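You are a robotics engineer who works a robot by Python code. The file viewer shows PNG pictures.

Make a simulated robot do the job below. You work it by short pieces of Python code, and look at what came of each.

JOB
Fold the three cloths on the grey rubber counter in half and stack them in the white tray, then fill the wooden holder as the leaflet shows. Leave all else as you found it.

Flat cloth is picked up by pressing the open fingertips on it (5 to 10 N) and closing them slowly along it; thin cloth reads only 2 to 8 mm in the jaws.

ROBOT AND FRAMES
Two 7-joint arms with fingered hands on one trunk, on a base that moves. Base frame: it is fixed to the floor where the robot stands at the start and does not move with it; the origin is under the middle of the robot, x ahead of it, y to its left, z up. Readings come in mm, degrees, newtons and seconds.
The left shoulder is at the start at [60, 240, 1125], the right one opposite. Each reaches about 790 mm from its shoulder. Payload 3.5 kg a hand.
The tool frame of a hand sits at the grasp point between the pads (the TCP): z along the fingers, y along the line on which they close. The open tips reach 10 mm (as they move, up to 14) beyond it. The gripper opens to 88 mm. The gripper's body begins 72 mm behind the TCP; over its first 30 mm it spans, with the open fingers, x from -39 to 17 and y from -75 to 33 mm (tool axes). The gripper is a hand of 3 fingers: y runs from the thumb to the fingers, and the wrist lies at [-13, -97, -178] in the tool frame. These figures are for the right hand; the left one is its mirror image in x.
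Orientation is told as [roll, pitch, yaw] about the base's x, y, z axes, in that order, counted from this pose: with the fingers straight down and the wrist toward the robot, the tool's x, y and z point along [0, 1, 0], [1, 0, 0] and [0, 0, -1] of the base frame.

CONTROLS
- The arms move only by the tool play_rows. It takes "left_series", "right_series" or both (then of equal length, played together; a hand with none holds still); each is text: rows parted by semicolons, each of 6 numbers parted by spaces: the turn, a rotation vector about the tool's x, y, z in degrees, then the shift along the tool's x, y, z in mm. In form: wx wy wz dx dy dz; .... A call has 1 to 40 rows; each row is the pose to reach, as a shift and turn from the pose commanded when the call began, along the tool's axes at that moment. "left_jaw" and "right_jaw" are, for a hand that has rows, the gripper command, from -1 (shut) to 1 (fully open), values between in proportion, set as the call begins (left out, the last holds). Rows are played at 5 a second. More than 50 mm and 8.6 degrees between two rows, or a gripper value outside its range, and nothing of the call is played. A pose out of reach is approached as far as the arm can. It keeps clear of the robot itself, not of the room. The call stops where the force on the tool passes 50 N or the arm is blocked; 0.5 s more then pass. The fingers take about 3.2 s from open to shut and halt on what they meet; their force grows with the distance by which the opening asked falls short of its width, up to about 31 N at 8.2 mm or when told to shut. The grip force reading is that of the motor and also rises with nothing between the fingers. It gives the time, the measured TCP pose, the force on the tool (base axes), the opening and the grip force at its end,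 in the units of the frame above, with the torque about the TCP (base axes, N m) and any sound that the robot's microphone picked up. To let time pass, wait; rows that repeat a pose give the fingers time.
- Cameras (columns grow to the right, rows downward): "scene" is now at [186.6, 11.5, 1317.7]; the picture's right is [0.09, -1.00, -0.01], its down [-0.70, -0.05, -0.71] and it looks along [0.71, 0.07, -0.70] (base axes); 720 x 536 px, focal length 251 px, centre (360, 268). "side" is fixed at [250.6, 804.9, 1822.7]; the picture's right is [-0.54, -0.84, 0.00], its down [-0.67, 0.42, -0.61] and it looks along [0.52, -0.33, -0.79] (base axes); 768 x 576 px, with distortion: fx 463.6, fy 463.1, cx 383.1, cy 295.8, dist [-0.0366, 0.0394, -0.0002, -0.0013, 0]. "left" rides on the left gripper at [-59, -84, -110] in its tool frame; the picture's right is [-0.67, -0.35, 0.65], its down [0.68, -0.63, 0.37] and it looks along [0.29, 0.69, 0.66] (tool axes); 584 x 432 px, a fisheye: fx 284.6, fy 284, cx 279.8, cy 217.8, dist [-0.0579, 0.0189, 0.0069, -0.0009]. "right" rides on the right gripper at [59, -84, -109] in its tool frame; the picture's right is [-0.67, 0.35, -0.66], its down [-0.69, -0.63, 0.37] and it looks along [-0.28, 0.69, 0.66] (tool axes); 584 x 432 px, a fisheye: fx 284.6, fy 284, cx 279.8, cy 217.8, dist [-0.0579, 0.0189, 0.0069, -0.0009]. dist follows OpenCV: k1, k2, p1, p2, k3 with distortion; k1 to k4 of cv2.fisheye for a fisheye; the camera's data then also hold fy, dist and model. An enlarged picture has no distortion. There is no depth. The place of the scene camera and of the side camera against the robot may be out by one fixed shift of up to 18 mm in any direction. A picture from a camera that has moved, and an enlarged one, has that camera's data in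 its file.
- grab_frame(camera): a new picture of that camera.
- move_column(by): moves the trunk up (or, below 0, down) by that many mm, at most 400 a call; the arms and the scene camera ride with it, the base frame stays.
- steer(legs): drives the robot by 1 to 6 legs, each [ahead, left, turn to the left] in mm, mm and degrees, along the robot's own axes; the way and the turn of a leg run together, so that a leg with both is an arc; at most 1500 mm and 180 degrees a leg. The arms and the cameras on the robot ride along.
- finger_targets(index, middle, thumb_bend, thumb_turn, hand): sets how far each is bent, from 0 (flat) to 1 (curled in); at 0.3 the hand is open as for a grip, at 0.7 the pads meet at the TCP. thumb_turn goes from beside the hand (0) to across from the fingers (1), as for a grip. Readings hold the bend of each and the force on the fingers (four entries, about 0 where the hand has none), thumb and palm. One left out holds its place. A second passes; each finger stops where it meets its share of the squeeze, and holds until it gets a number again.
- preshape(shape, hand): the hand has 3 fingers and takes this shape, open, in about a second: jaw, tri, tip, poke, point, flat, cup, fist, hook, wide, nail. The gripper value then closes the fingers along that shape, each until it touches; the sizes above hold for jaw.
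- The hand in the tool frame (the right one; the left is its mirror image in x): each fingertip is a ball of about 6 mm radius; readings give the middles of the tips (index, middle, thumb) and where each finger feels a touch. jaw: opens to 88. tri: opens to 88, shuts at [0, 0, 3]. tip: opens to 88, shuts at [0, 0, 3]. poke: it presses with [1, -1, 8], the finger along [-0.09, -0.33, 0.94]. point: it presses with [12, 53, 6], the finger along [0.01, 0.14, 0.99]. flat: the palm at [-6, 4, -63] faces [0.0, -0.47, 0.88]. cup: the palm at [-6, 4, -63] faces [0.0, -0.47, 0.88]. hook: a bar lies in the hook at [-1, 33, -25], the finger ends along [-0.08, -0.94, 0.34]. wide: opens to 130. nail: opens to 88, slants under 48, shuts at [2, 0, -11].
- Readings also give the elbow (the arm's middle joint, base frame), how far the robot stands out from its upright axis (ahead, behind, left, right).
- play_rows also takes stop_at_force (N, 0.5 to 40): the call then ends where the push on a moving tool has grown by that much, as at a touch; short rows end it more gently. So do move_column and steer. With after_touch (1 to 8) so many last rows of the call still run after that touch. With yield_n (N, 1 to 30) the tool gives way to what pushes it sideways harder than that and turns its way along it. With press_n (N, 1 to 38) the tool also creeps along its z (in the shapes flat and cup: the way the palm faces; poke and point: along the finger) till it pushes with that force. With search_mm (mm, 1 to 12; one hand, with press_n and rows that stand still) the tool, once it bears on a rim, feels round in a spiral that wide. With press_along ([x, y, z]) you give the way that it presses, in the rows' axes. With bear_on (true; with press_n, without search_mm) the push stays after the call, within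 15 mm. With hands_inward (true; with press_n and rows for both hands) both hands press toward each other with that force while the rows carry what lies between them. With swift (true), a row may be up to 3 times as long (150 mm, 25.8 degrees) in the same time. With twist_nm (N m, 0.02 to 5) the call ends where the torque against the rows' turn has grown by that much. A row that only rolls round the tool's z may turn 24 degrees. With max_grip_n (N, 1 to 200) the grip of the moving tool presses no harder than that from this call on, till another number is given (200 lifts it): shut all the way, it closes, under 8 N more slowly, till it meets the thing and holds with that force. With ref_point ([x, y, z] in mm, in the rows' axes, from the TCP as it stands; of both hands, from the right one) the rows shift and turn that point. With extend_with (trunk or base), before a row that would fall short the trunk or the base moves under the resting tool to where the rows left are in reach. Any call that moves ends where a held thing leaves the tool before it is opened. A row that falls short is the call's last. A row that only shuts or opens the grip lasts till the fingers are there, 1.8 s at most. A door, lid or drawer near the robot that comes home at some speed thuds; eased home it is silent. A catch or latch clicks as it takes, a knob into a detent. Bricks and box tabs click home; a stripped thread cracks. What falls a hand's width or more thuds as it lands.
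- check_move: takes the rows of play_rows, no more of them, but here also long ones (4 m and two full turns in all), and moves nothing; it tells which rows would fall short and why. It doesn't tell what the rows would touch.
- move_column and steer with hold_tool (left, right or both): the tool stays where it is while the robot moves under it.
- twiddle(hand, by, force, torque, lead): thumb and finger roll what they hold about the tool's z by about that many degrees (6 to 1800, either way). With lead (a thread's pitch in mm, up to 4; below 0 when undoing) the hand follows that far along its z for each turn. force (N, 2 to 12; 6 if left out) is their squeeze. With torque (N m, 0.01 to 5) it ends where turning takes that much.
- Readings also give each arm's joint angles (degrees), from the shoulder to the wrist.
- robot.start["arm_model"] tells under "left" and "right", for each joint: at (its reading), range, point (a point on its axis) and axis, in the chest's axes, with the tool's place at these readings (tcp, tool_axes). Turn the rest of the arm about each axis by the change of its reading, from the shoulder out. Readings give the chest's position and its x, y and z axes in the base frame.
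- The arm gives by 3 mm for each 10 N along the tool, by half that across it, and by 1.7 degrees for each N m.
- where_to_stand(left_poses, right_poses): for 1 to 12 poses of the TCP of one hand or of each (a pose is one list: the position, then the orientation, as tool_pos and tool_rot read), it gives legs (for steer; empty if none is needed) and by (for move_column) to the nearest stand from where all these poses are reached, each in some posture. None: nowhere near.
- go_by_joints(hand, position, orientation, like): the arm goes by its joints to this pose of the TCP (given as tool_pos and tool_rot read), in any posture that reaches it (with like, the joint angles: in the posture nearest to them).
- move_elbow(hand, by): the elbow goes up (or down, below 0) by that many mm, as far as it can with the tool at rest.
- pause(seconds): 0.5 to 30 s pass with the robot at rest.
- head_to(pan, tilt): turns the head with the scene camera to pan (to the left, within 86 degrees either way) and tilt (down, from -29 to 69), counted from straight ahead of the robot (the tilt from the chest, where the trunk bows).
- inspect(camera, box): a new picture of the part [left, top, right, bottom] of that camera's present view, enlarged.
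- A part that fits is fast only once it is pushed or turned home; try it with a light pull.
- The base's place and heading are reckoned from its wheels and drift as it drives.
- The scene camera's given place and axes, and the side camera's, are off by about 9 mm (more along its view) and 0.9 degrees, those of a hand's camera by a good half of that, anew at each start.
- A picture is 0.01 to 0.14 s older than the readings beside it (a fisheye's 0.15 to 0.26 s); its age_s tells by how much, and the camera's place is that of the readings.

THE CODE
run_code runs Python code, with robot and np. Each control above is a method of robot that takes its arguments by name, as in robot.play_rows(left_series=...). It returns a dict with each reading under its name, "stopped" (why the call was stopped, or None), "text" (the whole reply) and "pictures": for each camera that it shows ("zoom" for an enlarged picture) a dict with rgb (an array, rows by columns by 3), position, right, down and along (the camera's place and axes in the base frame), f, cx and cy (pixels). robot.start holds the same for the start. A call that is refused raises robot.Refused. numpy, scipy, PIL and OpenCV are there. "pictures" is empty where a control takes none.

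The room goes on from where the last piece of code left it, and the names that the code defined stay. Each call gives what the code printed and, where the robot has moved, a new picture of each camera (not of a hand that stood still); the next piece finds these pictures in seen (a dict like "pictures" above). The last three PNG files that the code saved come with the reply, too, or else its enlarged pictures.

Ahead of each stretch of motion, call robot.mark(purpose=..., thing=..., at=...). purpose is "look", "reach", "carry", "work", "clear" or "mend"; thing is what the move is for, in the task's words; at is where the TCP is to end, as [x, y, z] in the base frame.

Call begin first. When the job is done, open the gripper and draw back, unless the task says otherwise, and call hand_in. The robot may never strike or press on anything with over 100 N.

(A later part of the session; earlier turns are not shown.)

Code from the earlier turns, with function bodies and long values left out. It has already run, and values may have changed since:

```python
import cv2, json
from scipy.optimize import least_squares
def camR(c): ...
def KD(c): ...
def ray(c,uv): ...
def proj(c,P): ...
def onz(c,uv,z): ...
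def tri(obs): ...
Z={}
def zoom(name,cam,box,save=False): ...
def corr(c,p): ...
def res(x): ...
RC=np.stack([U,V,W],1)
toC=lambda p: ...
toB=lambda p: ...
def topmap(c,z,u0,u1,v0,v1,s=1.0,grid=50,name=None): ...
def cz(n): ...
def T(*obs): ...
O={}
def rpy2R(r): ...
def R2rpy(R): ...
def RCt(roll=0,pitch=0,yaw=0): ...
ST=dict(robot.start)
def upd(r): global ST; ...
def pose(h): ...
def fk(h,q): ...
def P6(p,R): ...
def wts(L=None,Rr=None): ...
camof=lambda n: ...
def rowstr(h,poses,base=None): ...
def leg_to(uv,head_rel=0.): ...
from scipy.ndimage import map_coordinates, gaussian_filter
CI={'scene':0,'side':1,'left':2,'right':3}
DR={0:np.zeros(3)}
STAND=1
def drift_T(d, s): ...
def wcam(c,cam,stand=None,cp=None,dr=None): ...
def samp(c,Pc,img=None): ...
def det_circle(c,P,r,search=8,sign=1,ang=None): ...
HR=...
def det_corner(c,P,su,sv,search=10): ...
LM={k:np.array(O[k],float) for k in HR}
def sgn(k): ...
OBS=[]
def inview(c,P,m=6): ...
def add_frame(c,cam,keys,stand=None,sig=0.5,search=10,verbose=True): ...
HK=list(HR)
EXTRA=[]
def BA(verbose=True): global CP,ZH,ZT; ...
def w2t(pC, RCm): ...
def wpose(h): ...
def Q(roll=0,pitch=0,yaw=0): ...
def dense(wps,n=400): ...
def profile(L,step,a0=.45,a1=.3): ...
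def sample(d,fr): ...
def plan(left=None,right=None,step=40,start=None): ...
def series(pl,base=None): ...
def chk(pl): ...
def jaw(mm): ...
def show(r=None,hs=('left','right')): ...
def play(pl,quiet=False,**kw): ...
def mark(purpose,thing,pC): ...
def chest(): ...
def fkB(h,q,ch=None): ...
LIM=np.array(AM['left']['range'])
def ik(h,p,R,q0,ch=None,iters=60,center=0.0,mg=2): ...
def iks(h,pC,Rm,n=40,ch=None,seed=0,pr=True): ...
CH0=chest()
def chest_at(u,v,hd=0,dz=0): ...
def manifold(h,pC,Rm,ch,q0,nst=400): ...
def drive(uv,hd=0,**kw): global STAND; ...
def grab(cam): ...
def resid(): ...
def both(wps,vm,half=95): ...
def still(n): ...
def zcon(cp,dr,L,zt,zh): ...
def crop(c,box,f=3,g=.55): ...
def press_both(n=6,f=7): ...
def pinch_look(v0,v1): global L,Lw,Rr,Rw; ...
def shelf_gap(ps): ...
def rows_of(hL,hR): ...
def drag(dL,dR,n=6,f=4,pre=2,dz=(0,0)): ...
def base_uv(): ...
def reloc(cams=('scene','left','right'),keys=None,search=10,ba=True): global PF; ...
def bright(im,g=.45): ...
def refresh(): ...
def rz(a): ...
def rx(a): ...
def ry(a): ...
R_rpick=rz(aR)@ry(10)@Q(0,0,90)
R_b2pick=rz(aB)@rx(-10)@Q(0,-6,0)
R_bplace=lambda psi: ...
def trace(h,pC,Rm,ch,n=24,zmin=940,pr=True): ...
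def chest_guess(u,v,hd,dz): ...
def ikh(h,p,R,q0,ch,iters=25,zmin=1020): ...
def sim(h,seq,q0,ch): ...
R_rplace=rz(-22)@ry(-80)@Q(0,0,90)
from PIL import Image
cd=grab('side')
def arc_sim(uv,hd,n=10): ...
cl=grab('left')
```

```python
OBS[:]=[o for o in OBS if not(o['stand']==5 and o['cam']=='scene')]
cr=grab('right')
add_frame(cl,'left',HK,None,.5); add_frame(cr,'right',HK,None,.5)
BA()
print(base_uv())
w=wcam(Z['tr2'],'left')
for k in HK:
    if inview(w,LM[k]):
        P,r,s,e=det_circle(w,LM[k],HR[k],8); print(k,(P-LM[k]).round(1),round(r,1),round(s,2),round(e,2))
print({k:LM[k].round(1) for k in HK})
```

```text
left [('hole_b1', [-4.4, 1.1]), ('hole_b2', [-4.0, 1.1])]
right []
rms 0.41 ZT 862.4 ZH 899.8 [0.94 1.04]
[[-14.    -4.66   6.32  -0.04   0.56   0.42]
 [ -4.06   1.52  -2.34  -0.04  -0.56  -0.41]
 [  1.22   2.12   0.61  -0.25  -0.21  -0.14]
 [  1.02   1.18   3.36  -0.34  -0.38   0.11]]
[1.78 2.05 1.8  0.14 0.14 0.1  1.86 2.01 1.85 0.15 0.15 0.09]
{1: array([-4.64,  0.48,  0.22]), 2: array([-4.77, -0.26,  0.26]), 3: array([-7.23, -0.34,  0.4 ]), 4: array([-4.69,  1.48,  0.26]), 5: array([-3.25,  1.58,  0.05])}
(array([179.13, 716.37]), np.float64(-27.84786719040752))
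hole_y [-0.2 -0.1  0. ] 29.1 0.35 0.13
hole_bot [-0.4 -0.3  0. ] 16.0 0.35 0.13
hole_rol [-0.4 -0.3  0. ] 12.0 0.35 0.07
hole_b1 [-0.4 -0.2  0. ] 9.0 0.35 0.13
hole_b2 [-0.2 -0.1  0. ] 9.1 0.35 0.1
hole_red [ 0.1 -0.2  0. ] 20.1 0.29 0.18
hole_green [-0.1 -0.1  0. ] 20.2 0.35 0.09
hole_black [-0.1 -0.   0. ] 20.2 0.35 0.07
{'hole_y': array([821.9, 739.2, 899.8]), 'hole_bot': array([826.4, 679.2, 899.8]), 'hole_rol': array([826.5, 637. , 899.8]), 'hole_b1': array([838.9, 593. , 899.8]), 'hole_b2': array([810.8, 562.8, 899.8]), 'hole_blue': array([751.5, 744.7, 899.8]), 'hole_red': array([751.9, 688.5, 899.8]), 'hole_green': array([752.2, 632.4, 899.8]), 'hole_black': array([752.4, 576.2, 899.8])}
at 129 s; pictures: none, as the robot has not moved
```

```python
from scipy.spatial import ConvexHull
def circ(P,ax,r,n=72):
    ax=np.array(ax,float); ax/=np.linalg.norm(ax); a=np.cross(ax,[1,0,0] if abs(ax[0])<.8 else [0,1,0]); a/=np.linalg.norm(a); b=np.cross(ax,a)
    t=np.linspace(0,2*np.pi,n,endpoint=False)[:,None]; return np.array(P,float)+r*(np.cos(t)*a+np.sin(t)*b)
def hull(c,cyl):
    A,B,r=cyl[:3]; r2=cyl[3] if len(cyl)>3 else r; ax=np.array(B,float)-A
    q=proj(c,toB(np.vstack([circ(A,ax,r),circ(B,ax,r2)]))); return q[ConvexHull(q).vertices]
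def hsamp(H,n):
    D=np.roll(H,-1,0)-H; L=np.hypot(*D.T); cs=np.r_[0,np.cumsum(L)]; s=(np.arange(n)+.5)/n*cs[-1]; i=np.searchsorted(cs,s)-1
    T=D[i]/L[i,None]; return H[i]+T*(s-cs[i])[:,None], np.stack([T[:,1],-T[:,0]],1)
def hdist(H,E):
    D=np.roll(H,-1,0)-H; L=np.hypot(*D.T); N=np.stack([D[:,1],-D[:,0]],1)/L[:,None]
    return ((E[:,None]-H[None])*N[None]).sum(-1).max(1)
def edges(c,H,w,n=90,feat=None,sm=1.0):
    P,N=hsamp(H,n); t=np.arange(-w,w+.01,.25); X=P[:,None]+N[:,None]*t[None,:,None]
    im=c['rgb'].astype(np.float32)
    if feat is None:
        pr=np.stack([map_coordinates(gaussian_filter(np.sqrt(im[...,k]+4),sm),[X[...,1],X[...,0]],order=1,mode='nearest') for k in range(3)],-1); g=np.linalg.norm(np.gradient(pr,axis=1),axis=-1)
    else:
        pr=map_coordinates(gaussian_filter(feat(im),sm),[X[...,1],X[...,0]],order=1,mode='nearest'); g=np.clip(-np.gradient(pr,axis=1),0,None)
    gw=g*np.exp(-.5*(t/(w*.9))**2); i=gw.argmax(1); gm=g[np.arange(n),i]
    ww=np.clip(g-.6*gm[:,None],0,None)*(abs(t[None]-t[i][:,None])<=3)+1e-12; te=(ww*t).sum(1)/ww.sum(1); E=P+N*te[:,None]
    h,wd=im.shape[:2]; ok=(gm>.35*np.median(gm))&(E[:,0]>2)&(E[:,1]>2)&(E[:,0]<wd-3)&(E[:,1]<h-3)&(abs(te)<w-.5)
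    return E[ok]
def mmpx(c,P): return np.linalg.norm(toB(np.array(P,float))-c['position'])/c['f']
def fitc(cams,model,x0,ws=(5,2.5,1.2),feat=None,prior=None,keep=None):
    x=np.array(x0,float)
    for w in ws:
        Es=[]
        for j,c in enumerate(cams):
            for i,cy in enumerate(model(x)):
                m=mmpx(c,cy[0]); E=edges(c,hull(c,cy),max(w/m,2.),feat=feat[i] if isinstance(feat,list) else feat)
                if keep: E=E[keep(j,i,E)]
                Es.append((c,i,E,m))
        def f(x):
            M=model(x); r=[hdist(hull(c,M[i]),E)*m for c,i,E,m in Es if len(E)]
            if prior: r.append(np.atleast_1d(prior(x)))
            return np.concatenate(r)
        so=least_squares(f,x,loss='cauchy',f_scale=.3,diff_step=None,x_scale=1.); x=so.x
    M=model(x); print('fit',x.round(1),'res',[round(float(np.median(abs(hdist(hull(c,M[i]),E)))*m),2) for c,i,E,m in Es if len(E)])
    return x
def tile(c,cyls,size=480,pad=1.5,g=.6,pts=()):
    Hs=[hull(c,cy) for cy in cyls]; A=np.vstack(Hs); ce=(A.max(0)+A.min(0))/2; hw=(A.max(0)-A.min(0)).max()/2*pad; s=size/(2*hw)
    M=np.array([[s,0,size/2-s*ce[0]],[0,s,size/2-s*ce[1]]]); im=cv2.warpAffine(np.ascontiguousarray(bright(c['rgb'],g)),M,(size,size),flags=cv2.INTER_CUBIC)
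    for H in Hs: cv2.polylines(im,[np.round((H*s+M[:,2])*16).astype(np.int32)],True,(0,255,255),1,cv2.LINE_AA,4)
    for P in pts: cv2.circle(im,tuple(np.round(proj(c,toB(np.array(P,float)))*s+M[:,2]).astype(int)),2,(255,0,255),-1)
    return im
def zoom_at(cam,P,rad,name=None):
    c=wcam(grab(cam),cam); q=proj(c,toB(np.array(P,float))); h,w=c['rgb'].shape[:2]; hw=max(rad/mmpx(c,P),h/12); a=w/h if cam in('scene','side') else 1
    x0=np.clip(q[0]-hw*a,0,max(w-2*hw*a,0)); y0=np.clip(q[1]-hw,0,max(h-2*hw,0))
    raw=zoom(name or '_',cam,[int(x0),int(y0),int(min(x0+2*hw*a,w)),int(min(y0+2*hw,h))]); d=wcam(raw,cam); d['raw']=(raw,cam,STAND); return d
def save_tiles(ims,name='t.png',cols=3):
    ims=list(ims)+[np.zeros_like(ims[0])]*((-len(ims))%cols if len(ims)>cols else 0)
    Image.fromarray(np.vstack([np.hstack(ims[i:i+cols]) for i in range(0,len(ims),cols)])).save(name)
upc=lambda x:[(np.array([x[0],x[1],x[2]]),np.array([x[0],x[1],x[3]]),x[4])]
yel=lambda im:(np.minimum(im[...,0],im[...,1]*1.3)-im[...,2])/(im.sum(-1)+30)
Py=np.array([916,652,935.])
c1=zoom_at('left',Py,70); sds=[k for k in Z if k.startswith('sd') and inview(wcam(Z[k],'side'),Py,30)]; print(sds)
cams=[c1,wcam(cd,'side')]+[wcam(Z[k],'side') for k in sds]
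save_tiles([tile(c,upc([916,652,929,941,28.5]),pad=2.5) for c in cams])
```

```text
['sd3', 'sd6']
at 129 s; pictures: t.png
```

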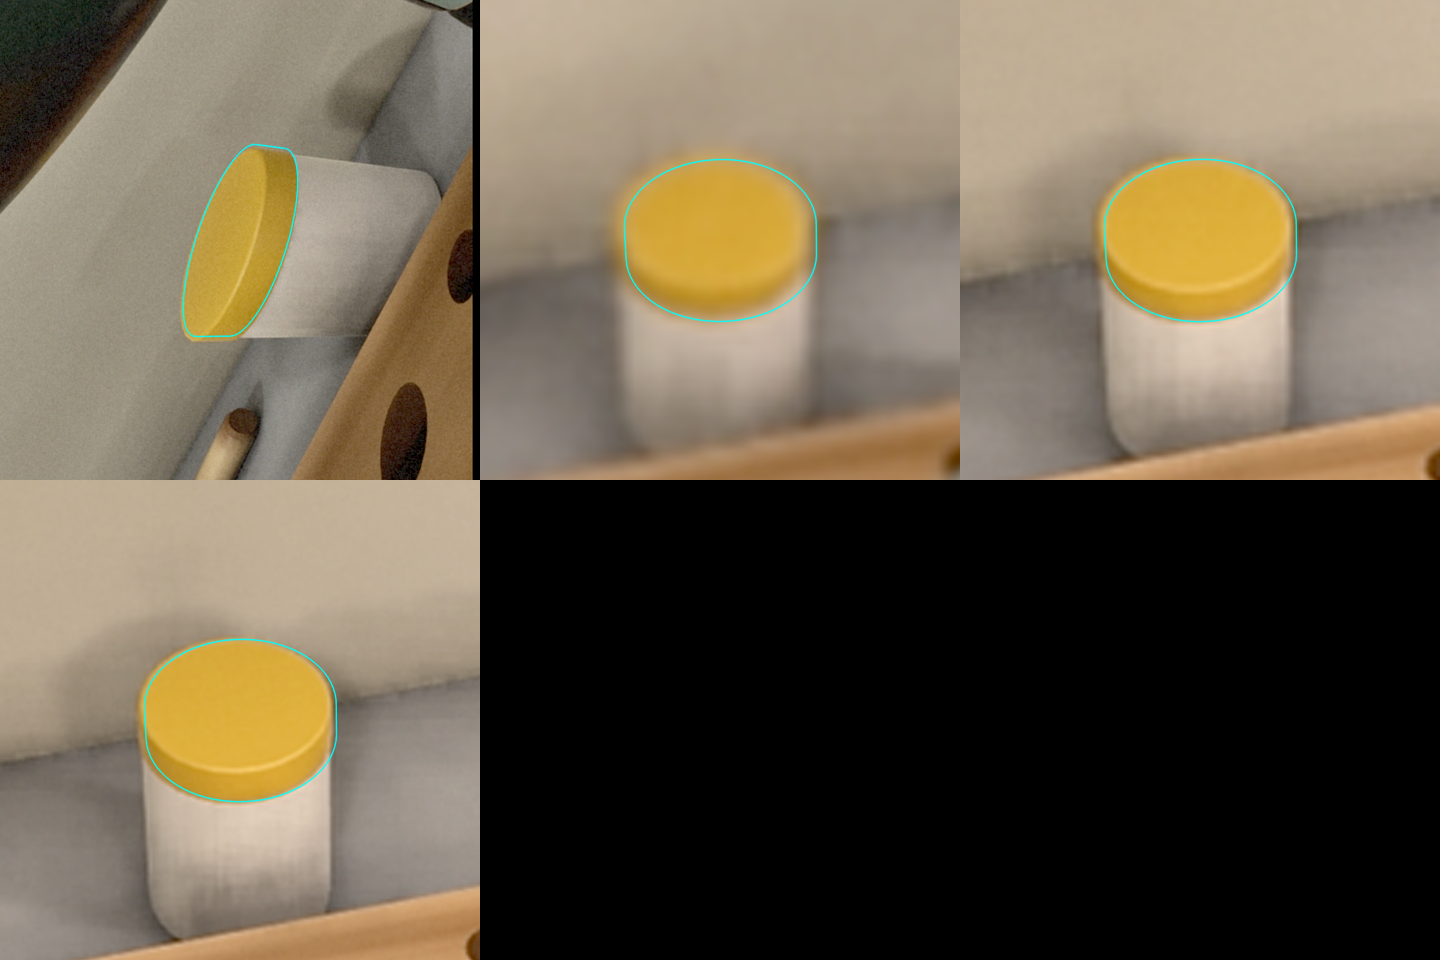

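```python
IT={}
IT['yellow']=fitc([c1,cams[3]],upc,[916,652,929,941,28.5],ws=(3,1.5))
body=lambda x:[(np.array([x[0],x[1],880.]),np.array([x[0],x[1],925.]),x[2])]
sd_all=[wcam(Z[k],'side') for k in Z if k.startswith('sd')]
out=[]
for k in ('blue','green','black','red'):
    P=O[k]+[-3.5,3.3,-2.5]
    cs_=[c for c in sd_all if inview(c,P,30)]
    sc_=[wcam(Z[n],'scene',s) for n,s in (('sc1',0),('sc2',0)) if inview(wcam(Z[n],'scene',0),P,30)]
    print(k,len(cs_),len(sc_),[round(mmpx(c,P),2) for c in cs_+sc_])
    c=min(cs_,key=lambda c:mmpx(c,P))
    x=fitc([c],upc,[P[0],P[1],P[2]-10,P[2],19.5],ws=(3,1.5),prior=lambda x:[(x[3]-921.5)*3])
    IT[k]=x; out.append(tile(c,upc(x),pad=2.5))
    if sc_: out.append(tile(sc_[0],upc(x),pad=2.5))
save_tiles(out+[tile(c1,upc(IT['yellow']),pad=2)])
```

```text
fit [916.1 653.5 928.  941.1  28.5] res [0.11, 0.22]
blue 2 1 [np.float64(1.42), np.float64(0.79), np.float64(1.29)]
fit [814.  826.7 909.6 921.5  19.7] res [0.11]
green 2 1 [np.float64(1.45), np.float64(0.81), np.float64(1.39)]
fit [853.9 913.6 908.3 921.5  19.4] res [0.11]
black 4 1 [np.float64(0.91), np.float64(1.34), np.float64(1.5), np.float64(0.75), np.float64(1.3)]
fit [712.2 915.6 909.1 921.5  19.4] res [0.04]
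red 4 1 [np.float64(0.92), np.float64(1.35), np.float64(1.51), np.float64(0.75), np.float64(1.41)]
fit [ 698.9 1033.2  908.9  921.5   19.5] res [0.06]
at 129 s; pictures: t.png
```

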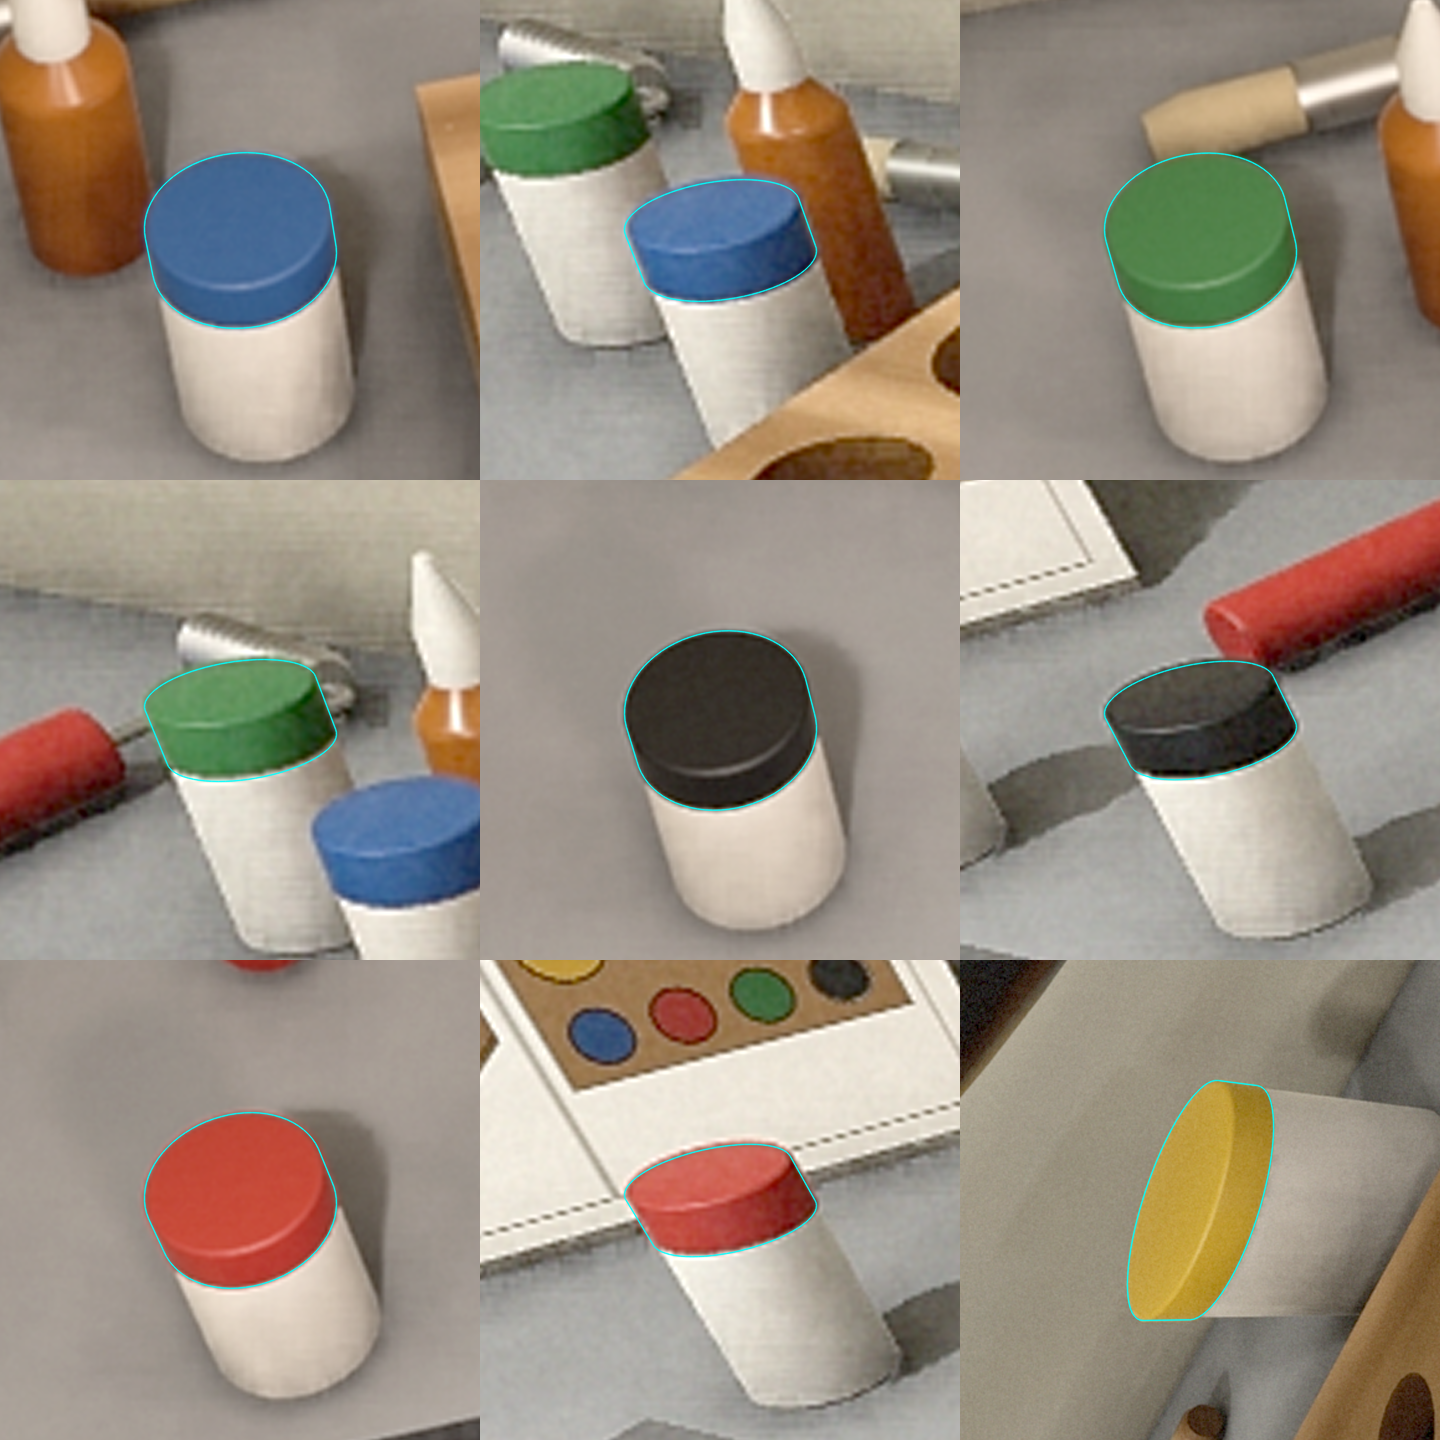

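```python
print(LIM)
for n in ('R_rpick','R_rplace','R_b2pick'): print(n,'\n',globals()[n].round(2))
print(R_bplace(50).round(2))
ch0=(np.array(ST['chest position']),np.array(ST['chest axes']))
print(ch0, CH0)
```

```text
[[ -66.  170.]
 [ -23.  147.]
 [-147.  147.]
 [   2.  144.]
 [-164.  164.]
 [-164.  164.]
 [-172.  172.]]
R_rpick 
 [[-0.98  0.12 -0.17]
 [ 0.12  0.99  0.02]
 [ 0.17 -0.   -0.98]]
R_rplace 
 [[-0.16  0.37  0.91]
 [ 0.07  0.93 -0.37]
 [-0.98  0.   -0.17]]
R_b2pick 
 [[-0.1   0.99  0.12]
 [ 0.98  0.12 -0.16]
 [-0.17  0.1  -0.98]]
[[ 0.11  0.7   0.71]
 [ 0.13 -0.72  0.68]
 [ 0.98  0.02 -0.17]]
(array([ 405.3,  607.1, 1128.8]), array([[ 0.7 , -0.7 , -0.17],
       [ 0.71,  0.7 ,  0.  ],
       [ 0.12, -0.12,  0.99]])) (array([ 296.4,  369.6, 1130.9]), array([[ 0.94,  0.29,  0.15],
       [-0.29,  0.96, -0.05],
       [-0.16,  0.  ,  0.99]]))
at 129 s; pictures: none, as the robot has not moved
```

```python
H=lambda k,z,du=0,dv=0: np.array([LM['hole_'+k][0]+du,LM['hole_'+k][1]+dv,z],float)
I_=lambda k,z,du=0,dv=0: np.array([IT[k][0]+du,IT[k][1]+dv,z],float)
IT['bottle']=np.array([874.8,857.,862,922,14])
Ry=Q(0,0,-40)
def simc(h,seq,q0,ch,cur=None):
    q=np.array(q0,float); p,R,_,_=fkB(h,q,ch); Rd,t=drift_T(DR[STAND],STAND); cur=(toC(Rd@p+t),RC.T@Rd@R)
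    for nm,P,Rm in seq:
        w=(np.array(P,float),Rm); d=dense([cur,w]); ps=sample(d,np.linspace(0,1,int(d[0][-1]/35)+2)[1:]); worst=0; mm=99; el=9999
        for P_,R_ in ps:
            q,e,a,pts=ikh(h,*w2t(P_,R_),q,ch); worst=max(worst,e+a*3); mm=min(mm,np.minimum(q-LIM[:,0],LIM[:,1]-q).min()); el=min(el,pts[3][2])
        cur=w; print('%-10s'%nm,'err %.0f'%worst,'mg %.0f'%mm,q.round(0),'elb',toC(pts[3]).round(0),'minz %.0f'%el)
    return q
b,hd=base_uv()
s1=[('y_above',I_('yellow',985),Ry),('y',I_('yellow',938),Ry),('y_up',I_('yellow',995),Ry),('yh',H('y',995),Ry),('yh_in',H('y',944),Ry),('yh_up',H('y',990),Ry),
('b_ab',I_('bottle',985),Q(0,0,-5)),('b',I_('bottle',912),Q(0,0,-5)),('b_up',I_('bottle',1010),Q(0,0,-5)),('bh',H('bot',1000),Q(0,0,-25)),('bh_in',H('bot',918),Q(0,0,-25)),('bh_up',H('bot',990),Q(0,0,-25)),
('r_ab',(877,1024,960),R_rpick),('r',(877,1024,873),R_rpick),('r_up',(850,1000,1020),R_rpick)]
s2=[('rp',H('rol',1040),R_rplace),('rp_in',H('rol',950),R_rplace),('back',(760,665,990),R_rplace),('mid',(740,720,1040),Q(0,-40,0)),('b2_ab',(940,868,980),R_b2pick),('b2',(940,868,871),R_b2pick),('b2_up',(900,860,1040),R_b2pick),
('b2h',H('b1',1030),R_bplace(50)),('b2in',H('b1',973),R_bplace(50)),('back',H('b1',990,-60,-55),R_bplace(50)),('b1_ab',(689,728,960),rx(-10)@Q()),('b1',(689,728,871),rx(-10)@Q()),('b1_up',(689,728,980),rx(-10)@Q()),('b1h',H('b2',1030),R_bplace(40)),('b1in',H('b2',973),R_bplace(40)),('back',H('b2',990,-60,-45),R_bplace(40)),
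('blue_ab',I_('blue',980),Q(0,0,-40)),('blue',I_('blue',918),Q(0,0,-40)),('blueh',H('blue',980),Q(0,0,-55)),('red',I_('red',918),Q(0,0,-20)),('redh',H('red',924),Q(0,0,-55)),('green',I_('green',918),Q(0,0,-30)),('greenh',H('green',924),Q(0,0,-55)),('black',I_('black',918),Q(0,0,-30)),('blackh',H('black',924),Q(0,0,-55))]
for dz in (0,80):
    ch=chest_guess(b[0],b[1],hd,dz); print('dz',dz,toC(ch[0]).round(0))
    q=simc('left',s1,ST['left_joint angles'],ch)
    q,e,a,pts=ikh('left',*w2t(np.array((810,645,1040.)),R_rplace),[63,44,-69,103,49,-147,-117],ch,iters=60); print(e,a)
    simc('left',s2,q,ch)
```

```text
ove    err 0 mg 60 [ 78.  56. -51.  65.  94. -75.  33.] elb [ 654.  926. 1120.] minz 1115
y          err 0 mg 63 [ 74.  55. -51.  65.  90. -69.  32.] elb [ 651.  928. 1097.] minz 1097
y_up       err 0 mg 63 [ 79.  57. -50.  65.  95. -76.  33.] elb [ 654.  926. 1125.] minz 1111
yh         err 0 mg 42 [ 65.  81. -47. 102.  97. -72.  47.] elb [ 607. 1053. 1146.] minz 1125
yh_in      err 0 mg 42 [ 60.  79. -48. 102.  89. -66.  47.] elb [ 607. 1054. 1124.] minz 1124
yh_up      err 0 mg 42 [ 65.  81. -47. 102.  96. -72.  47.] elb [ 607. 1053. 1144.] minz 1134
b_ab       err 0 mg 42 [ 62.  90. -50.  97.  88. -76.  75.] elb [ 583. 1083. 1165.] minz 1149
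b          err 0 mg 47 [ 55.  86. -52.  97.  78. -68.  77.] elb [ 587. 1081. 1136.] minz 1136
b_up       err 0 mg 47 [ 65.  90. -49.  97.  92. -80.  74.] elb [ 583. 1082. 1173.] minz 1150
bh         err 0 mg 44 [ 75.  70. -52.  99.  88. -87.  76.] elb [ 638.  993. 1137.] minz 1137
bh_in      err 0 mg 45 [ 66.  66. -54.  99.  76. -78.  76.] elb [ 634.  995. 1098.] minz 1098
bh_up      err 0 mg 45 [ 74.  69. -52.  99.  87. -86.  76.] elb [ 637.  994. 1133.] minz 1109
r_ab       err 0 mg 22 [  86.   80.  -87.   62.  118. -125.  150.] elb [ 621. 1024. 1180.] minz 1137
r          err 0 mg 24 [  79.   75.  -91.   58.  112. -110.  146.] elb [ 630. 1012. 1144.] minz 1144
r_up       err 0 mg 15 [ 108.   84. -109.   72.  131. -130.  157.] elb [ 605. 1027. 1237.] minz 1163
3.06111178766429e-13 2.6551847041363495e-14
rp         err 0 mg 17 [  63.   42.  -52.  106.   43. -147. -135.] elb [ 632.  897. 1017.] minz 1017
rp_in      err 0 mg 20 [  60.   41.  -64.   99.   37. -140. -126.] elb [624. 898. 999.] minz 999
back       err 0 mg 8 [  46.   37.  -47.  118.   32. -156. -134.] elb [584. 919. 940.] minz 940
mid        err 48 mg 2 [ 144.   55. -145.  139.   67. -107. -170.] elb [ 575.  885. 1358.] minz 944
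b2_ab      err 434 mg 2 [ 120.   90. -136.   85.   92.  -33. -170.] elb [ 580. 1056. 1251.] minz 1251
b2         err 748 mg 2 [ 168.   87. -145.  126.  -12.   -1. -170.] elb [ 517. 1053. 1343.] minz 1196
b2_up      err 722 mg 2 [ 137.   90. -140.   95. -116.   47. -116.] elb [ 565. 1053. 1284.] minz 1284
b2h        err 0 mg 4 [ 130.   22. -143.   88. -153.   91. -148.] elb [ 570.  719. 1283.] minz 1273
b2in       err 0 mg 3 [ 123.   18. -144.   84. -156.   92. -144.] elb [ 579.  703. 1241.] minz 1241
back       err 0 mg 4 [ 128.    9. -140.   83. -147.   97. -148.] elb [ 538.  666. 1250.] minz 1245
b1_ab      err 0 mg 7 [ 119.   85. -117.  137. -149.   76.  -82.] elb [ 594. 1027. 1262.] minz 1261
b1         err 23 mg 2 [ 106.   76. -122.  133. -162.   73.  -67.] elb [ 626.  993. 1223.] minz 1223
b1_up      err 0 mg 3 [ 120.   87. -114.  137. -145.   78.  -87.] elb [ 588. 1035. 1265.] minz 1236
b1h        err 0 mg 3 [ 134.   20. -144.   95. -157.   87. -140.] elb [ 552.  709. 1299.] minz 1272
b1in       err 1 mg 2 [ 126.   16. -145.   92. -160.   89. -137.] elb [ 562.  692. 1256.] minz 1256
back       err 0 mg 3 [ 132.    7. -141.   91. -151.   93. -140.] elb [ 518.  659. 1269.] minz 1261
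blue_ab    err 14 mg 2 [ 116.   99. -119.  106.  -96.   41. -170.] elb [ 555. 1089. 1243.] minz 1243
blue       err 0 mg 3 [ 106.   95. -119.  106. -101.   30. -164.] elb [ 571. 1078. 1229.] minz 1229
blueh      err 7 mg 2 [ 116.   93. -115.  116.  -98.   39. -170.] elb [ 573. 1065. 1250.] minz 1233
red        err 0 mg 3 [  71.  134. -100.  124.  -99.   19. -164.] elb [ 398. 1158. 1265.] minz 1223
redh       err 0 mg 13 [  86.   82.  -86.  112. -118.   46. -159.] elb [ 616. 1032. 1185.] minz 1185
green      err 24 mg 2 [  91.  101. -105.   96.  -91.   32. -170.] elb [ 553. 1102. 1214.] minz 1195
greenh     err 4 mg 2 [ 107.   71. -110.  107. -116.   36. -145.] elb [ 634.  964. 1230.] minz 1215
black      err 0 mg 14 [  92.  121. -108.  130. -124.   35. -148.] elb [ 459. 1156. 1228.] minz 1224
blackh     err 0 mg 14 [ 104.   62. -103.  100. -117.   41. -145.] elb [ 647.  919. 1213.] minz 1211
dz 80 [ 185.  711. 1211.]
y_above    err 0 mg 57 [ 71.  51. -55.  59.  89. -62.  27.] elb [ 642.  918. 1169.] minz 1169
y          err 0 mg 53 [ 68.  48. -56.  55.  86. -57.  24.] elb [ 637.  911. 1147.] minz 1147
y_up       err 0 mg 56 [ 72.  51. -55.  60.  90. -64.  27.] elb [ 642.  919. 1174.] minz 1160
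yh         err 0 mg 46 [ 58.  76. -53.  98.  86. -61.  45.] elb [ 602. 1050. 1197.] minz 1176
yh_in      err 0 mg 47 [ 54.  72. -55.  96.  78. -55.  45.] elb [ 602. 1045. 1171.] minz 1171
yh_up      err 0 mg 46 [ 58.  76. -54.  98.  85. -60.  45.] elb [ 602. 1049. 1194.] minz 1183
b_ab       err 0 mg 46 [ 54.  83. -55.  94.  77. -67.  76.] elb [ 584. 1078. 1211.] minz 1198
b          err 0 mg 52 [ 49.  77. -57.  89.  66. -59.  78.] elb [ 587. 1069. 1174.] minz 1174
b_up       err 0 mg 50 [ 56.  84. -54.  94.  80. -70.  75.] elb [ 582. 1080. 1222.] minz 1192
bh         err 0 mg 47 [ 66.  65. -57.  96.  76. -77.  74.] elb [ 628.  992. 1184.] minz 1184
bh_in      err 0 mg 49 [ 59.  60. -59.  91.  65. -68.  74.] elb [ 622.  985. 1142.] minz 1142
bh_up      err 0 mg 49 [ 65.  64. -57.  95.  75. -76.  74.] elb [ 627.  991. 1178.] minz 1154
r_ab       err 0 mg 26 [  69.   71.  -74.   54.  106. -119.  146.] elb [ 622. 1013. 1202.] minz 1182
r          err 0 mg 28 [  63.   61.  -76.   41.   99. -105.  139.] elb [ 626.  983. 1154.] minz 1154
r_up       err 0 mg 14 [  83.   79.  -89.   69.  120. -126.  158.] elb [ 611. 1030. 1260.] minz 1175
5.684341886080802e-14 5.665571795647839e-15
rp         err 0 mg 25 [  63.   42.  -69.   97.   42. -139. -122.] elb [ 625.  896. 1106.] minz 1106
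rp_in      err 0 mg 28 [  60.   36.  -78.   85.   34. -129. -117.] elb [ 610.  879. 1075.] minz 1075
back       err 0 mg 16 [  45.   38.  -62.  107.   31. -148. -121.] elb [ 579.  927. 1029.] minz 1029
mid        err 0 mg 3 [ 116.   54. -136.  132.   63. -122. -169.] elb [ 624.  888. 1345.] minz 1032
b2_ab      err 753 mg 2 [ 168.   93. -145.  128.  -25.   -1. -170.] elb [ 499. 1084. 1406.] minz 1373
b2         err 820 mg 2 [ 168.  106. -145.  120.  -22.   -1. -170.] elb [ 496. 1122. 1350.] minz 1350
b2_up      err 788 mg 2 [ 168.   85. -145.  133.  -26.   -1. -170.] elb [ 497. 1056. 1437.] minz 1363
b2h        err 710 mg 2 [ 132.   -5. -145.   90. -125.   65. -120.] elb [ 463.  629. 1332.] minz 1332
b2in       err 0 mg 2 [ 107.   11. -145.   71. -158.   91. -142.] elb [ 576.  696. 1246.] minz 1246
back       err 0 mg 3 [ 112.    3. -142.   71. -151.   97. -147.] elb [ 538.  659. 1256.] minz 1250
b1_ab      err 5 mg 2 [ 106.   74. -123.  131. -162.   71.  -67.] elb [ 616.  992. 1315.] minz 1269
b1         err 78 mg 2 [ 105.   56. -140.  123. -162.   64.  -40.] elb [ 639.  906. 1294.] minz 1294
b1_up      err 58 mg 2 [ 111.   75. -125.  132. -159.   70.  -68.] elb [ 609.  995. 1332.] minz 1310
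b1h        err 1 mg 2 [ 119.   13. -145.   86. -161.   89. -137.] elb [ 559.  692. 1312.] minz 1312
b1in       err 16 mg 2 [ 111.    9. -145.   79. -162.   90. -135.] elb [ 563.  682. 1262.] minz 1262
back       err 2 mg 2 [ 116.    1. -144.   80. -155.   94. -138.] elb [ 522.  648. 1276.] minz 1266
blue_ab    err 10 mg 2 [ 102.   90. -121.  102. -100.   25. -161.] elb [ 576. 1068. 1309.] minz 1297
blue       err 0 mg 18 [  92.   85. -120.   99. -113.   16. -145.] elb [ 595. 1052. 1281.] minz 1281
blueh      err 0 mg 16 [ 104.   84. -121.  112. -109.   24. -156.] elb [ 592. 1041. 1314.] minz 1289
red        err 0 mg 15 [  83.  121. -125.  118. -149.   13. -116.] elb [ 442. 1165. 1307.] minz 1299
redh       err 0 mg 12 [  88.   73. -106.  105. -127.   28. -141.] elb [ 625.  999. 1259.] minz 1259
green      err 0 mg 3 [  83.   90. -113.   89.  -88.   16. -169.] elb [ 578. 1078. 1270.] minz 1264
greenh     err 0 mg 14 [  93.   63. -109.  100. -128.   29. -134.] elb [ 640.  946. 1262.] minz 1262
black      err 0 mg 11 [  59.  108.  -92.  124. -153.   26. -115.] elb [ 505. 1139. 1289.] minz 1261
blackh     err 0 mg 13 [  86.   55.  -95.   92. -128.   40. -143.] elb [ 647.  914. 1224.] minz 1218
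at 129 s; pictures: none, as the robot has not moved
```

```python
for dz in (60,110):
    ch=chest_guess(b[0],b[1],hd,dz); print('dz',dz,toC(ch[0]).round(0))
    for yw in (-22,-12,-2):
        Rp=rz(yw)@ry(-80)@Q(0,0,90)
        q,e,a,pts=ikh('left',*w2t(H('rol',1020),Rp),[63,44,-69,103,49,-147,-117],ch,iters=80); print('yaw',yw)
        simc('left',[('rp',H('rol',1000),Rp),('rp_in',H('rol',946),Rp),('back',H('rol',975,-50,15),Rp)],q,ch)
    q,e,a,pts=ikh('left',*w2t(np.array((900,860,1000.)),R_b2pick),[49,87,-50,99,69,-63,94],ch,iters=60); print(e,a)
    simc('left',s2[4:],q,ch)
    simc('left',s1[:2]+s1[-3:],ST['left_joint angles'],ch)
```

```text
dz 60 [ 187.  710. 1191.]
yaw -22
rp         err 0 mg 26 [  64.   42.  -72.   96.   42. -138. -119.] elb [ 626.  893. 1083.] minz 1083
rp_in      err 0 mg 29 [  62.   38.  -77.   88.   37. -132. -117.] elb [ 617.  882. 1063.] minz 1063
back       err 0 mg 16 [  51.   39.  -65.  104.   36. -148. -118.] elb [ 597.  913. 1028.] minz 1028
yaw -12
rp         err 0 mg 19 [  54.   29.  -53.   87.   29. -145. -128.] elb [ 591.  862. 1022.] minz 1022
rp_in      err 0 mg 23 [  52.   27.  -58.   80.   25. -138. -126.] elb [ 581.  857. 1009.] minz 1009
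back       err 0 mg 14 [  43.   25.  -49.   96.   20. -150. -130.] elb [553. 878. 975.] minz 975
yaw -2
rp         err 0 mg 19 [  51.   17.  -39.   77.   13. -145. -135.] elb [558. 817. 994.] minz 994
rp_in      err 0 mg 22 [  50.   15.  -44.   69.   11. -139. -130.] elb [549. 814. 986.] minz 986
back       err 0 mg 15 [  41.   13.  -37.   86.    6. -149. -136.] elb [518. 833. 954.] minz 954
3.2155493553843715e-13 1.1164605124040292e-14
b2_ab      err 0 mg 56 [ 54.  79. -50.  81.  71. -60.  81.] elb [ 594. 1064. 1175.] minz 1175
b2         err 0 mg 64 [ 47.  69. -53.  73.  57. -47.  83.] elb [ 596. 1046. 1120.] minz 1120
b2_up      err 0 mg 49 [ 56.  87. -48.  95.  77. -69.  89.] elb [ 578. 1087. 1211.] minz 1139
b2h        err 0 mg 43 [  84.   35.  -86.   83.   46. -120.   66.] elb [ 637.  816. 1157.] minz 1157
b2in       err 0 mg 46 [  80.   31.  -89.   76.   41. -116.   69.] elb [ 628.  805. 1128.] minz 1128
back       err 0 mg 34 [  80.   21.  -83.   75.   46. -130.   71.] elb [ 607.  762. 1114.] minz 1114
b1_ab      err 0 mg 12 [  29.   52.  -21.  132.   72. -125.  122.] elb [ 553. 1032. 1022.] minz 985
b1         err 0 mg 14 [  23.   52.  -32.  125.   51. -103.  115.] elb [ 531. 1048. 1008.] minz 1008
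b1_up      err 0 mg 11 [  34.   58.  -24.  133.   78. -123.  127.] elb [ 572. 1041. 1058.] minz 1018
b1h        err 0 mg 13 [  89.   35.  -94.   90.   46. -115.   69.] elb [ 639.  809. 1184.] minz 1066
b1in       err 0 mg 50 [  85.   31.  -97.   84.   41. -113.   72.] elb [ 631.  799. 1150.] minz 1150
back       err 0 mg 37 [  84.   23.  -91.   84.   47. -127.   74.] elb [ 614.  763. 1135.] minz 1135
blue_ab    err 0 mg 28 [ 66.  94. -72. 104.  94. -43.  32.] elb [ 564. 1098. 1242.] minz 1139
blue       err 0 mg 41 [ 60.  89. -75. 101.  84. -35.  34.] elb [ 575. 1090. 1215.] minz 1215
blueh      err 0 mg 31 [ 69.  88. -72. 113.  91. -46.  33.] elb [ 583. 1077. 1232.] minz 1221
red        err 0 mg 20 [ 56. 123. -99. 120.  34. -10.  77.] elb [ 444. 1154. 1313.] minz 1241
redh       err 0 mg 20 [ 70.  75. -78. 107.  76. -44.  45.] elb [ 616. 1029. 1196.] minz 1196
green      err 0 mg 37 [ 61.  94. -79.  91.  96. -29.  23.] elb [ 561. 1103. 1228.] minz 1202
greenh     err 0 mg 40 [ 74.  66. -78. 102.  75. -49.  50.] elb [ 635.  983. 1183.] minz 1183
black      err 0 mg 18 [ 50. 111. -79. 126.  48. -26.  72.] elb [ 496. 1142. 1281.] minz 1189
blackh     err 0 mg 18 [ 75.  56. -76.  95.  75. -54.  52.] elb [ 645.  934. 1166.] minz 1166
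y_above    err 0 mg 59 [ 73.  52. -54.  61.  90. -65.  29.] elb [ 645.  922. 1157.] minz 1157
y          err 0 mg 57 [ 69.  50. -55.  59.  87. -60.  26.] elb [ 641.  917. 1134.] minz 1134
r_ab       err 0 mg 24 [  71.   73.  -75.   56.  109. -122.  148.] elb [ 622. 1018. 1195.] minz 1139
r          err 0 mg 26 [  65.   65.  -78.   47.  102. -108.  142.] elb [ 627.  995. 1149.] minz 1149
r_up       err 0 mg 14 [  88.   81.  -93.   70.  123. -127.  158.] elb [ 610. 1031. 1254.] minz 1170
dz 110 [ 181.  713. 1241.]
yaw -22
rp         err 0 mg 33 [  63.   38.  -81.   87.   40. -131. -115.] elb [ 616.  879. 1126.] minz 1126
rp_in      err 0 mg 36 [  61.   33.  -86.   77.   35. -125. -113.] elb [ 604.  862. 1105.] minz 1105
back       err 0 mg 21 [  53.   37.  -76.   95.   37. -143. -110.] elb [ 594.  900. 1084.] minz 1084
yaw -12
rp         err 0 mg 23 [  57.   29.  -68.   78.   38. -141. -116.] elb [ 593.  854. 1088.] minz 1088
rp_in      err 0 mg 27 [  56.   25.  -73.   68.   33. -132. -115.] elb [ 581.  838. 1075.] minz 1075
back       err 0 mg 16 [  45.   26.  -60.   86.   29. -148. -117.] elb [ 558.  876. 1038.] minz 1038
yaw -2
rp         err 0 mg 20 [  53.   18.  -52.   67.   25. -144. -122.] elb [ 562.  816. 1058.] minz 1058
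rp_in      err 0 mg 25 [  53.   14.  -56.   55.   21. -134. -120.] elb [ 549.  800. 1051.] minz 1051
back       err 0 mg 17 [  41.   14.  -45.   77.   13. -147. -124.] elb [ 519.  836. 1011.] minz 1011
3.2155493553843715e-13 2.0508698004004946e-14
b2_ab      err 0 mg 60 [ 50.  73. -53.  76.  65. -54.  81.] elb [ 593. 1055. 1200.] minz 1200
b2         err 0 mg 61 [ 45.  62. -55.  63.  52. -41.  80.] elb [ 593. 1025. 1142.] minz 1142
b2_up      err 0 mg 52 [ 51.  82. -50.  92.  70. -64.  90.] elb [ 577. 1084. 1237.] minz 1161
b2h        err 0 mg 47 [  77.   30.  -87.   75.   38. -114.   66.] elb [ 621.  808. 1176.] minz 1176
b2in       err 0 mg 47 [  74.   24.  -91.   65.   34. -109.   69.] elb [ 606.  793. 1147.] minz 1147
back       err 0 mg 39 [  74.   16.  -85.   65.   37. -121.   70.] elb [ 583.  754. 1137.] minz 1137
b1_ab      err 0 mg 17 [  22.   46.  -23.  127.   58. -114.  112.] elb [ 520. 1032. 1041.] minz 1040
b1         err 0 mg 20 [ 16.  44. -30. 117.  39. -95. 105.] elb [ 492. 1037. 1021.] minz 1021
b1_up      err 0 mg 16 [  23.   45.  -20.  128.   62. -120.  113.] elb [ 525. 1026. 1042.] minz 1025
b1h        err 0 mg 18 [  75.   30.  -84.   83.   30. -111.   61.] elb [ 621.  817. 1166.] minz 1047
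b1in       err 0 mg 49 [  71.   26.  -89.   74.   25. -106.   65.] elb [ 607.  805. 1138.] minz 1138
back       err 0 mg 41 [  70.   18.  -83.   75.   29. -118.   65.] elb [ 586.  771. 1124.] minz 1124
blue_ab    err 0 mg 33 [ 47.  86. -56. 100.  87. -44.  32.] elb [ 564. 1099. 1241.] minz 1124
blue       err 0 mg 47 [ 43.  80. -58.  95.  78. -38.  32.] elb [ 569. 1090. 1206.] minz 1206
blueh      err 0 mg 35 [ 50.  80. -57. 109.  83. -48.  32.] elb [ 581. 1078. 1225.] minz 1212
red        err 0 mg 25 [ 13. 114. -63. 115. -12. -13. 128.] elb [ 479. 1149. 1338.] minz 1236
redh       err 0 mg 26 [ 52.  67. -62. 101.  72. -48.  39.] elb [ 602. 1029. 1178.] minz 1178
green      err 0 mg 43 [ 41.  84. -60.  85.  90. -32.  22.] elb [ 559. 1104. 1222.] minz 1185
greenh     err 0 mg 46 [ 57.  58. -64.  96.  70. -53.  44.] elb [ 617.  983. 1164.] minz 1164
black      err 0 mg 25 [ 21. 101. -54. 119.  41. -28.  75.] elb [ 504. 1149. 1281.] minz 1170
blackh     err 0 mg 25 [ 60.  48. -63.  88.  69. -57.  46.] elb [ 624.  932. 1149.] minz 1149
y_above    err 0 mg 53 [ 69.  48. -57.  55.  88. -58.  24.] elb [ 636.  911. 1188.] minz 1188
y          err 0 mg 48 [ 66.  44. -57.  50.  86. -52.  19.] elb [ 631.  899. 1165.] minz 1165
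r_ab       err 0 mg 28 [  63.   66.  -69.   48.  100. -116.  144.] elb [ 620. 1003. 1208.] minz 1169
r          err 0 mg 27 [  60.   53.  -71.   29.   92. -101.  133.] elb [ 622.  956. 1155.] minz 1155
r_up       err 0 mg 14 [  73.   76.  -79.   67.  115. -126.  158.] elb [ 611. 1029. 1261.] minz 1177
at 129 s; pictures: none, as the robot has not moved
```

```python
mark('reach','yellow-lid jar',I_('yellow',938))
r=upd(robot.move_column(by=80)); show(r)
pl=plan(left=[(I_('yellow',1015,-35,-45),Q(0,-2,-37)),(I_('yellow',972),Ry)],step=45)
c=chk(pl)
if 'every row' in c['text']: play(pl,left_jaw=jaw(76))
```

```text
stopped: None []
left C [ 769.7  435.6 1060.5] rpy [  0.  -10.  -27.6] F [ 2.   1.6 -0.4] w 24.8 g 0.2 elb [ 599.  772. 1133.] q [73.1, 18.7, -39.8, 72.3, 52.0, -97.0, 79.2]
    tips [[-5.4, 17.1, 3.2], [9.2, 17.7, 2.9], [0.6, -18.9, 2.1]] ff [0.0, 0.0, 0.0, 0.0, 0.0, 0.0]
right C [ 661.9  278.6 1057.5] rpy [ -0.4 -14.8 -27.7] F [ 0.4 -1.9 -3. ] w 22.7 g 0.0 elb [ 279.  230. 1293.] q [98.6, 56.0, -96.6, 95.7, -149.9, 61.5, -112.2]
    tips [[4.9, 17.7, 4.3], [-8.9, 17.4, 4.8], [-0.2, -19.1, 3.4]] ff [0.0, 0.0, 0.1, 0.0, 0.1, 0.0]
base [182.7 715.9] -27.9 chest [ 179.  713. 1211.] t 130.3
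CHECK 8 rows: every row is in reach
stopped: None ["left joints allow a turn about the tool's z of: [30.0, -80.0]"]
left C [915.  654.1 974.4] rpy [  0.1   0.  -39.9] F [ 0.8 -0.3  0.2] w 77.0 g 0.0 elb [ 621.  899. 1116.] q [60.5, 39.2, -27.3, 57.0, 73.0, -75.7, 23.3]
    tips [[-5.2, 43.4, 4.5], [8.6, 43.9, 3.7], [-0.2, -44.6, 1.6]] ff [0.1, 0.0, 0.0, 0.0, 0.0, 0.0]
base [182.7 715.9] -27.9 chest [ 180.  714. 1211.] t 133.0
at 133 s; pictures: scene, right, left, side
```

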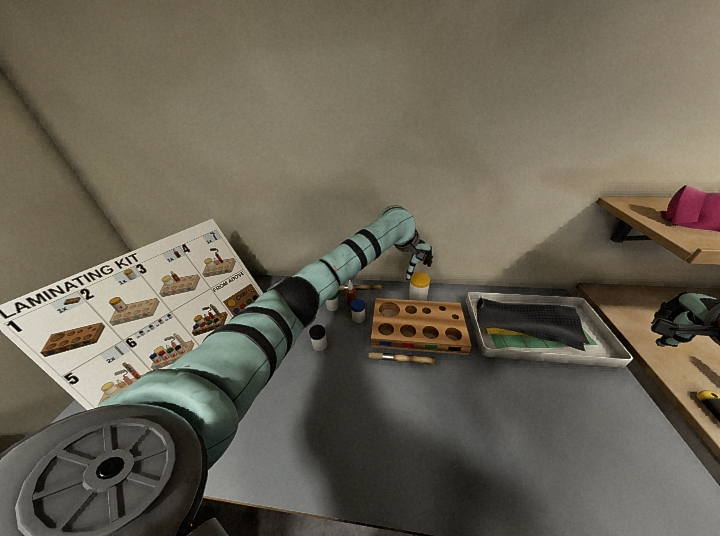

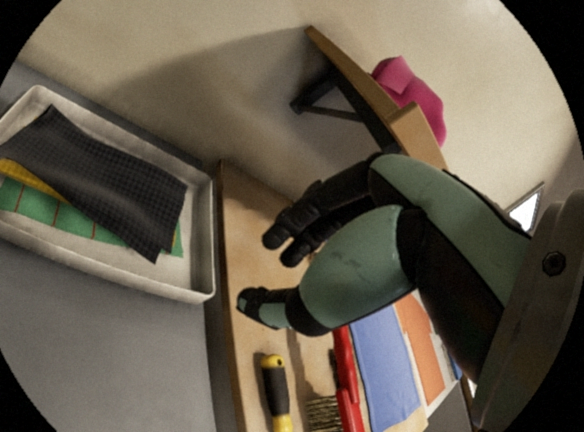

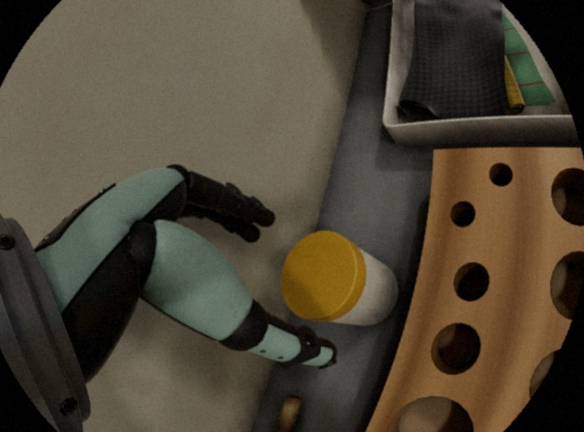

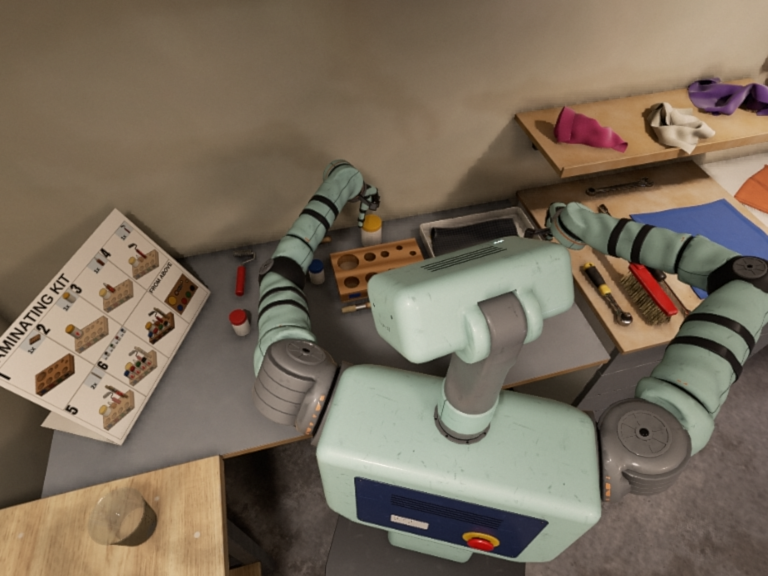

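```python
def holes_seen(w,keys=None,pr=True):
    o={}
    for k in keys or HK:
        if inview(w,LM[k],10):
            P,r,s,e=det_circle(w,LM[k],HR[k],6)
            if s>.15 and e<.6 and abs(r-HR[k])<1.2: o[k]=P-LM[k]
            if pr: print(k,(P-LM[k])[:2].round(1),round(r,1),round(s,2),round(e,2),k in o)
    return o
cl=grab('left'); wl=wcam(cl,'left'); holes_seen(wl)
c2=zoom_at('left',I_('yellow',935),60)
x=fitc([c2],upc,IT['yellow'],ws=(3,1.5),prior=lambda x:[(x[4]-28.5)*10])
x=fitc([c2,c1,cams[3]],upc,IT['yellow'],ws=(3,1.5))
save_tiles([tile(c2,upc(IT['yellow']),pad=2),tile(c2,upc(x),pad=2)])
```

```text
hole_bot [ 2.5 -1.2] 16.3 0.35 0.05 True
hole_rol [ 2.6 -1.4] 12.2 0.35 0.05 True
hole_b1 [ 2.6 -1.5] 9.2 0.35 0.04 True
hole_b2 [ 2.6 -1.6] 9.2 0.35 0.06 True
hole_red [ 3.4 -1.1] 19.6 0.13 0.41 False
fit [917.9 652.4 930.  942.5  28.5] res [0.05]
fit [916.  653.5 928.1 941.1  28.5] res [0.71, 0.11, 0.22]
at 133 s; pictures: t.png
```

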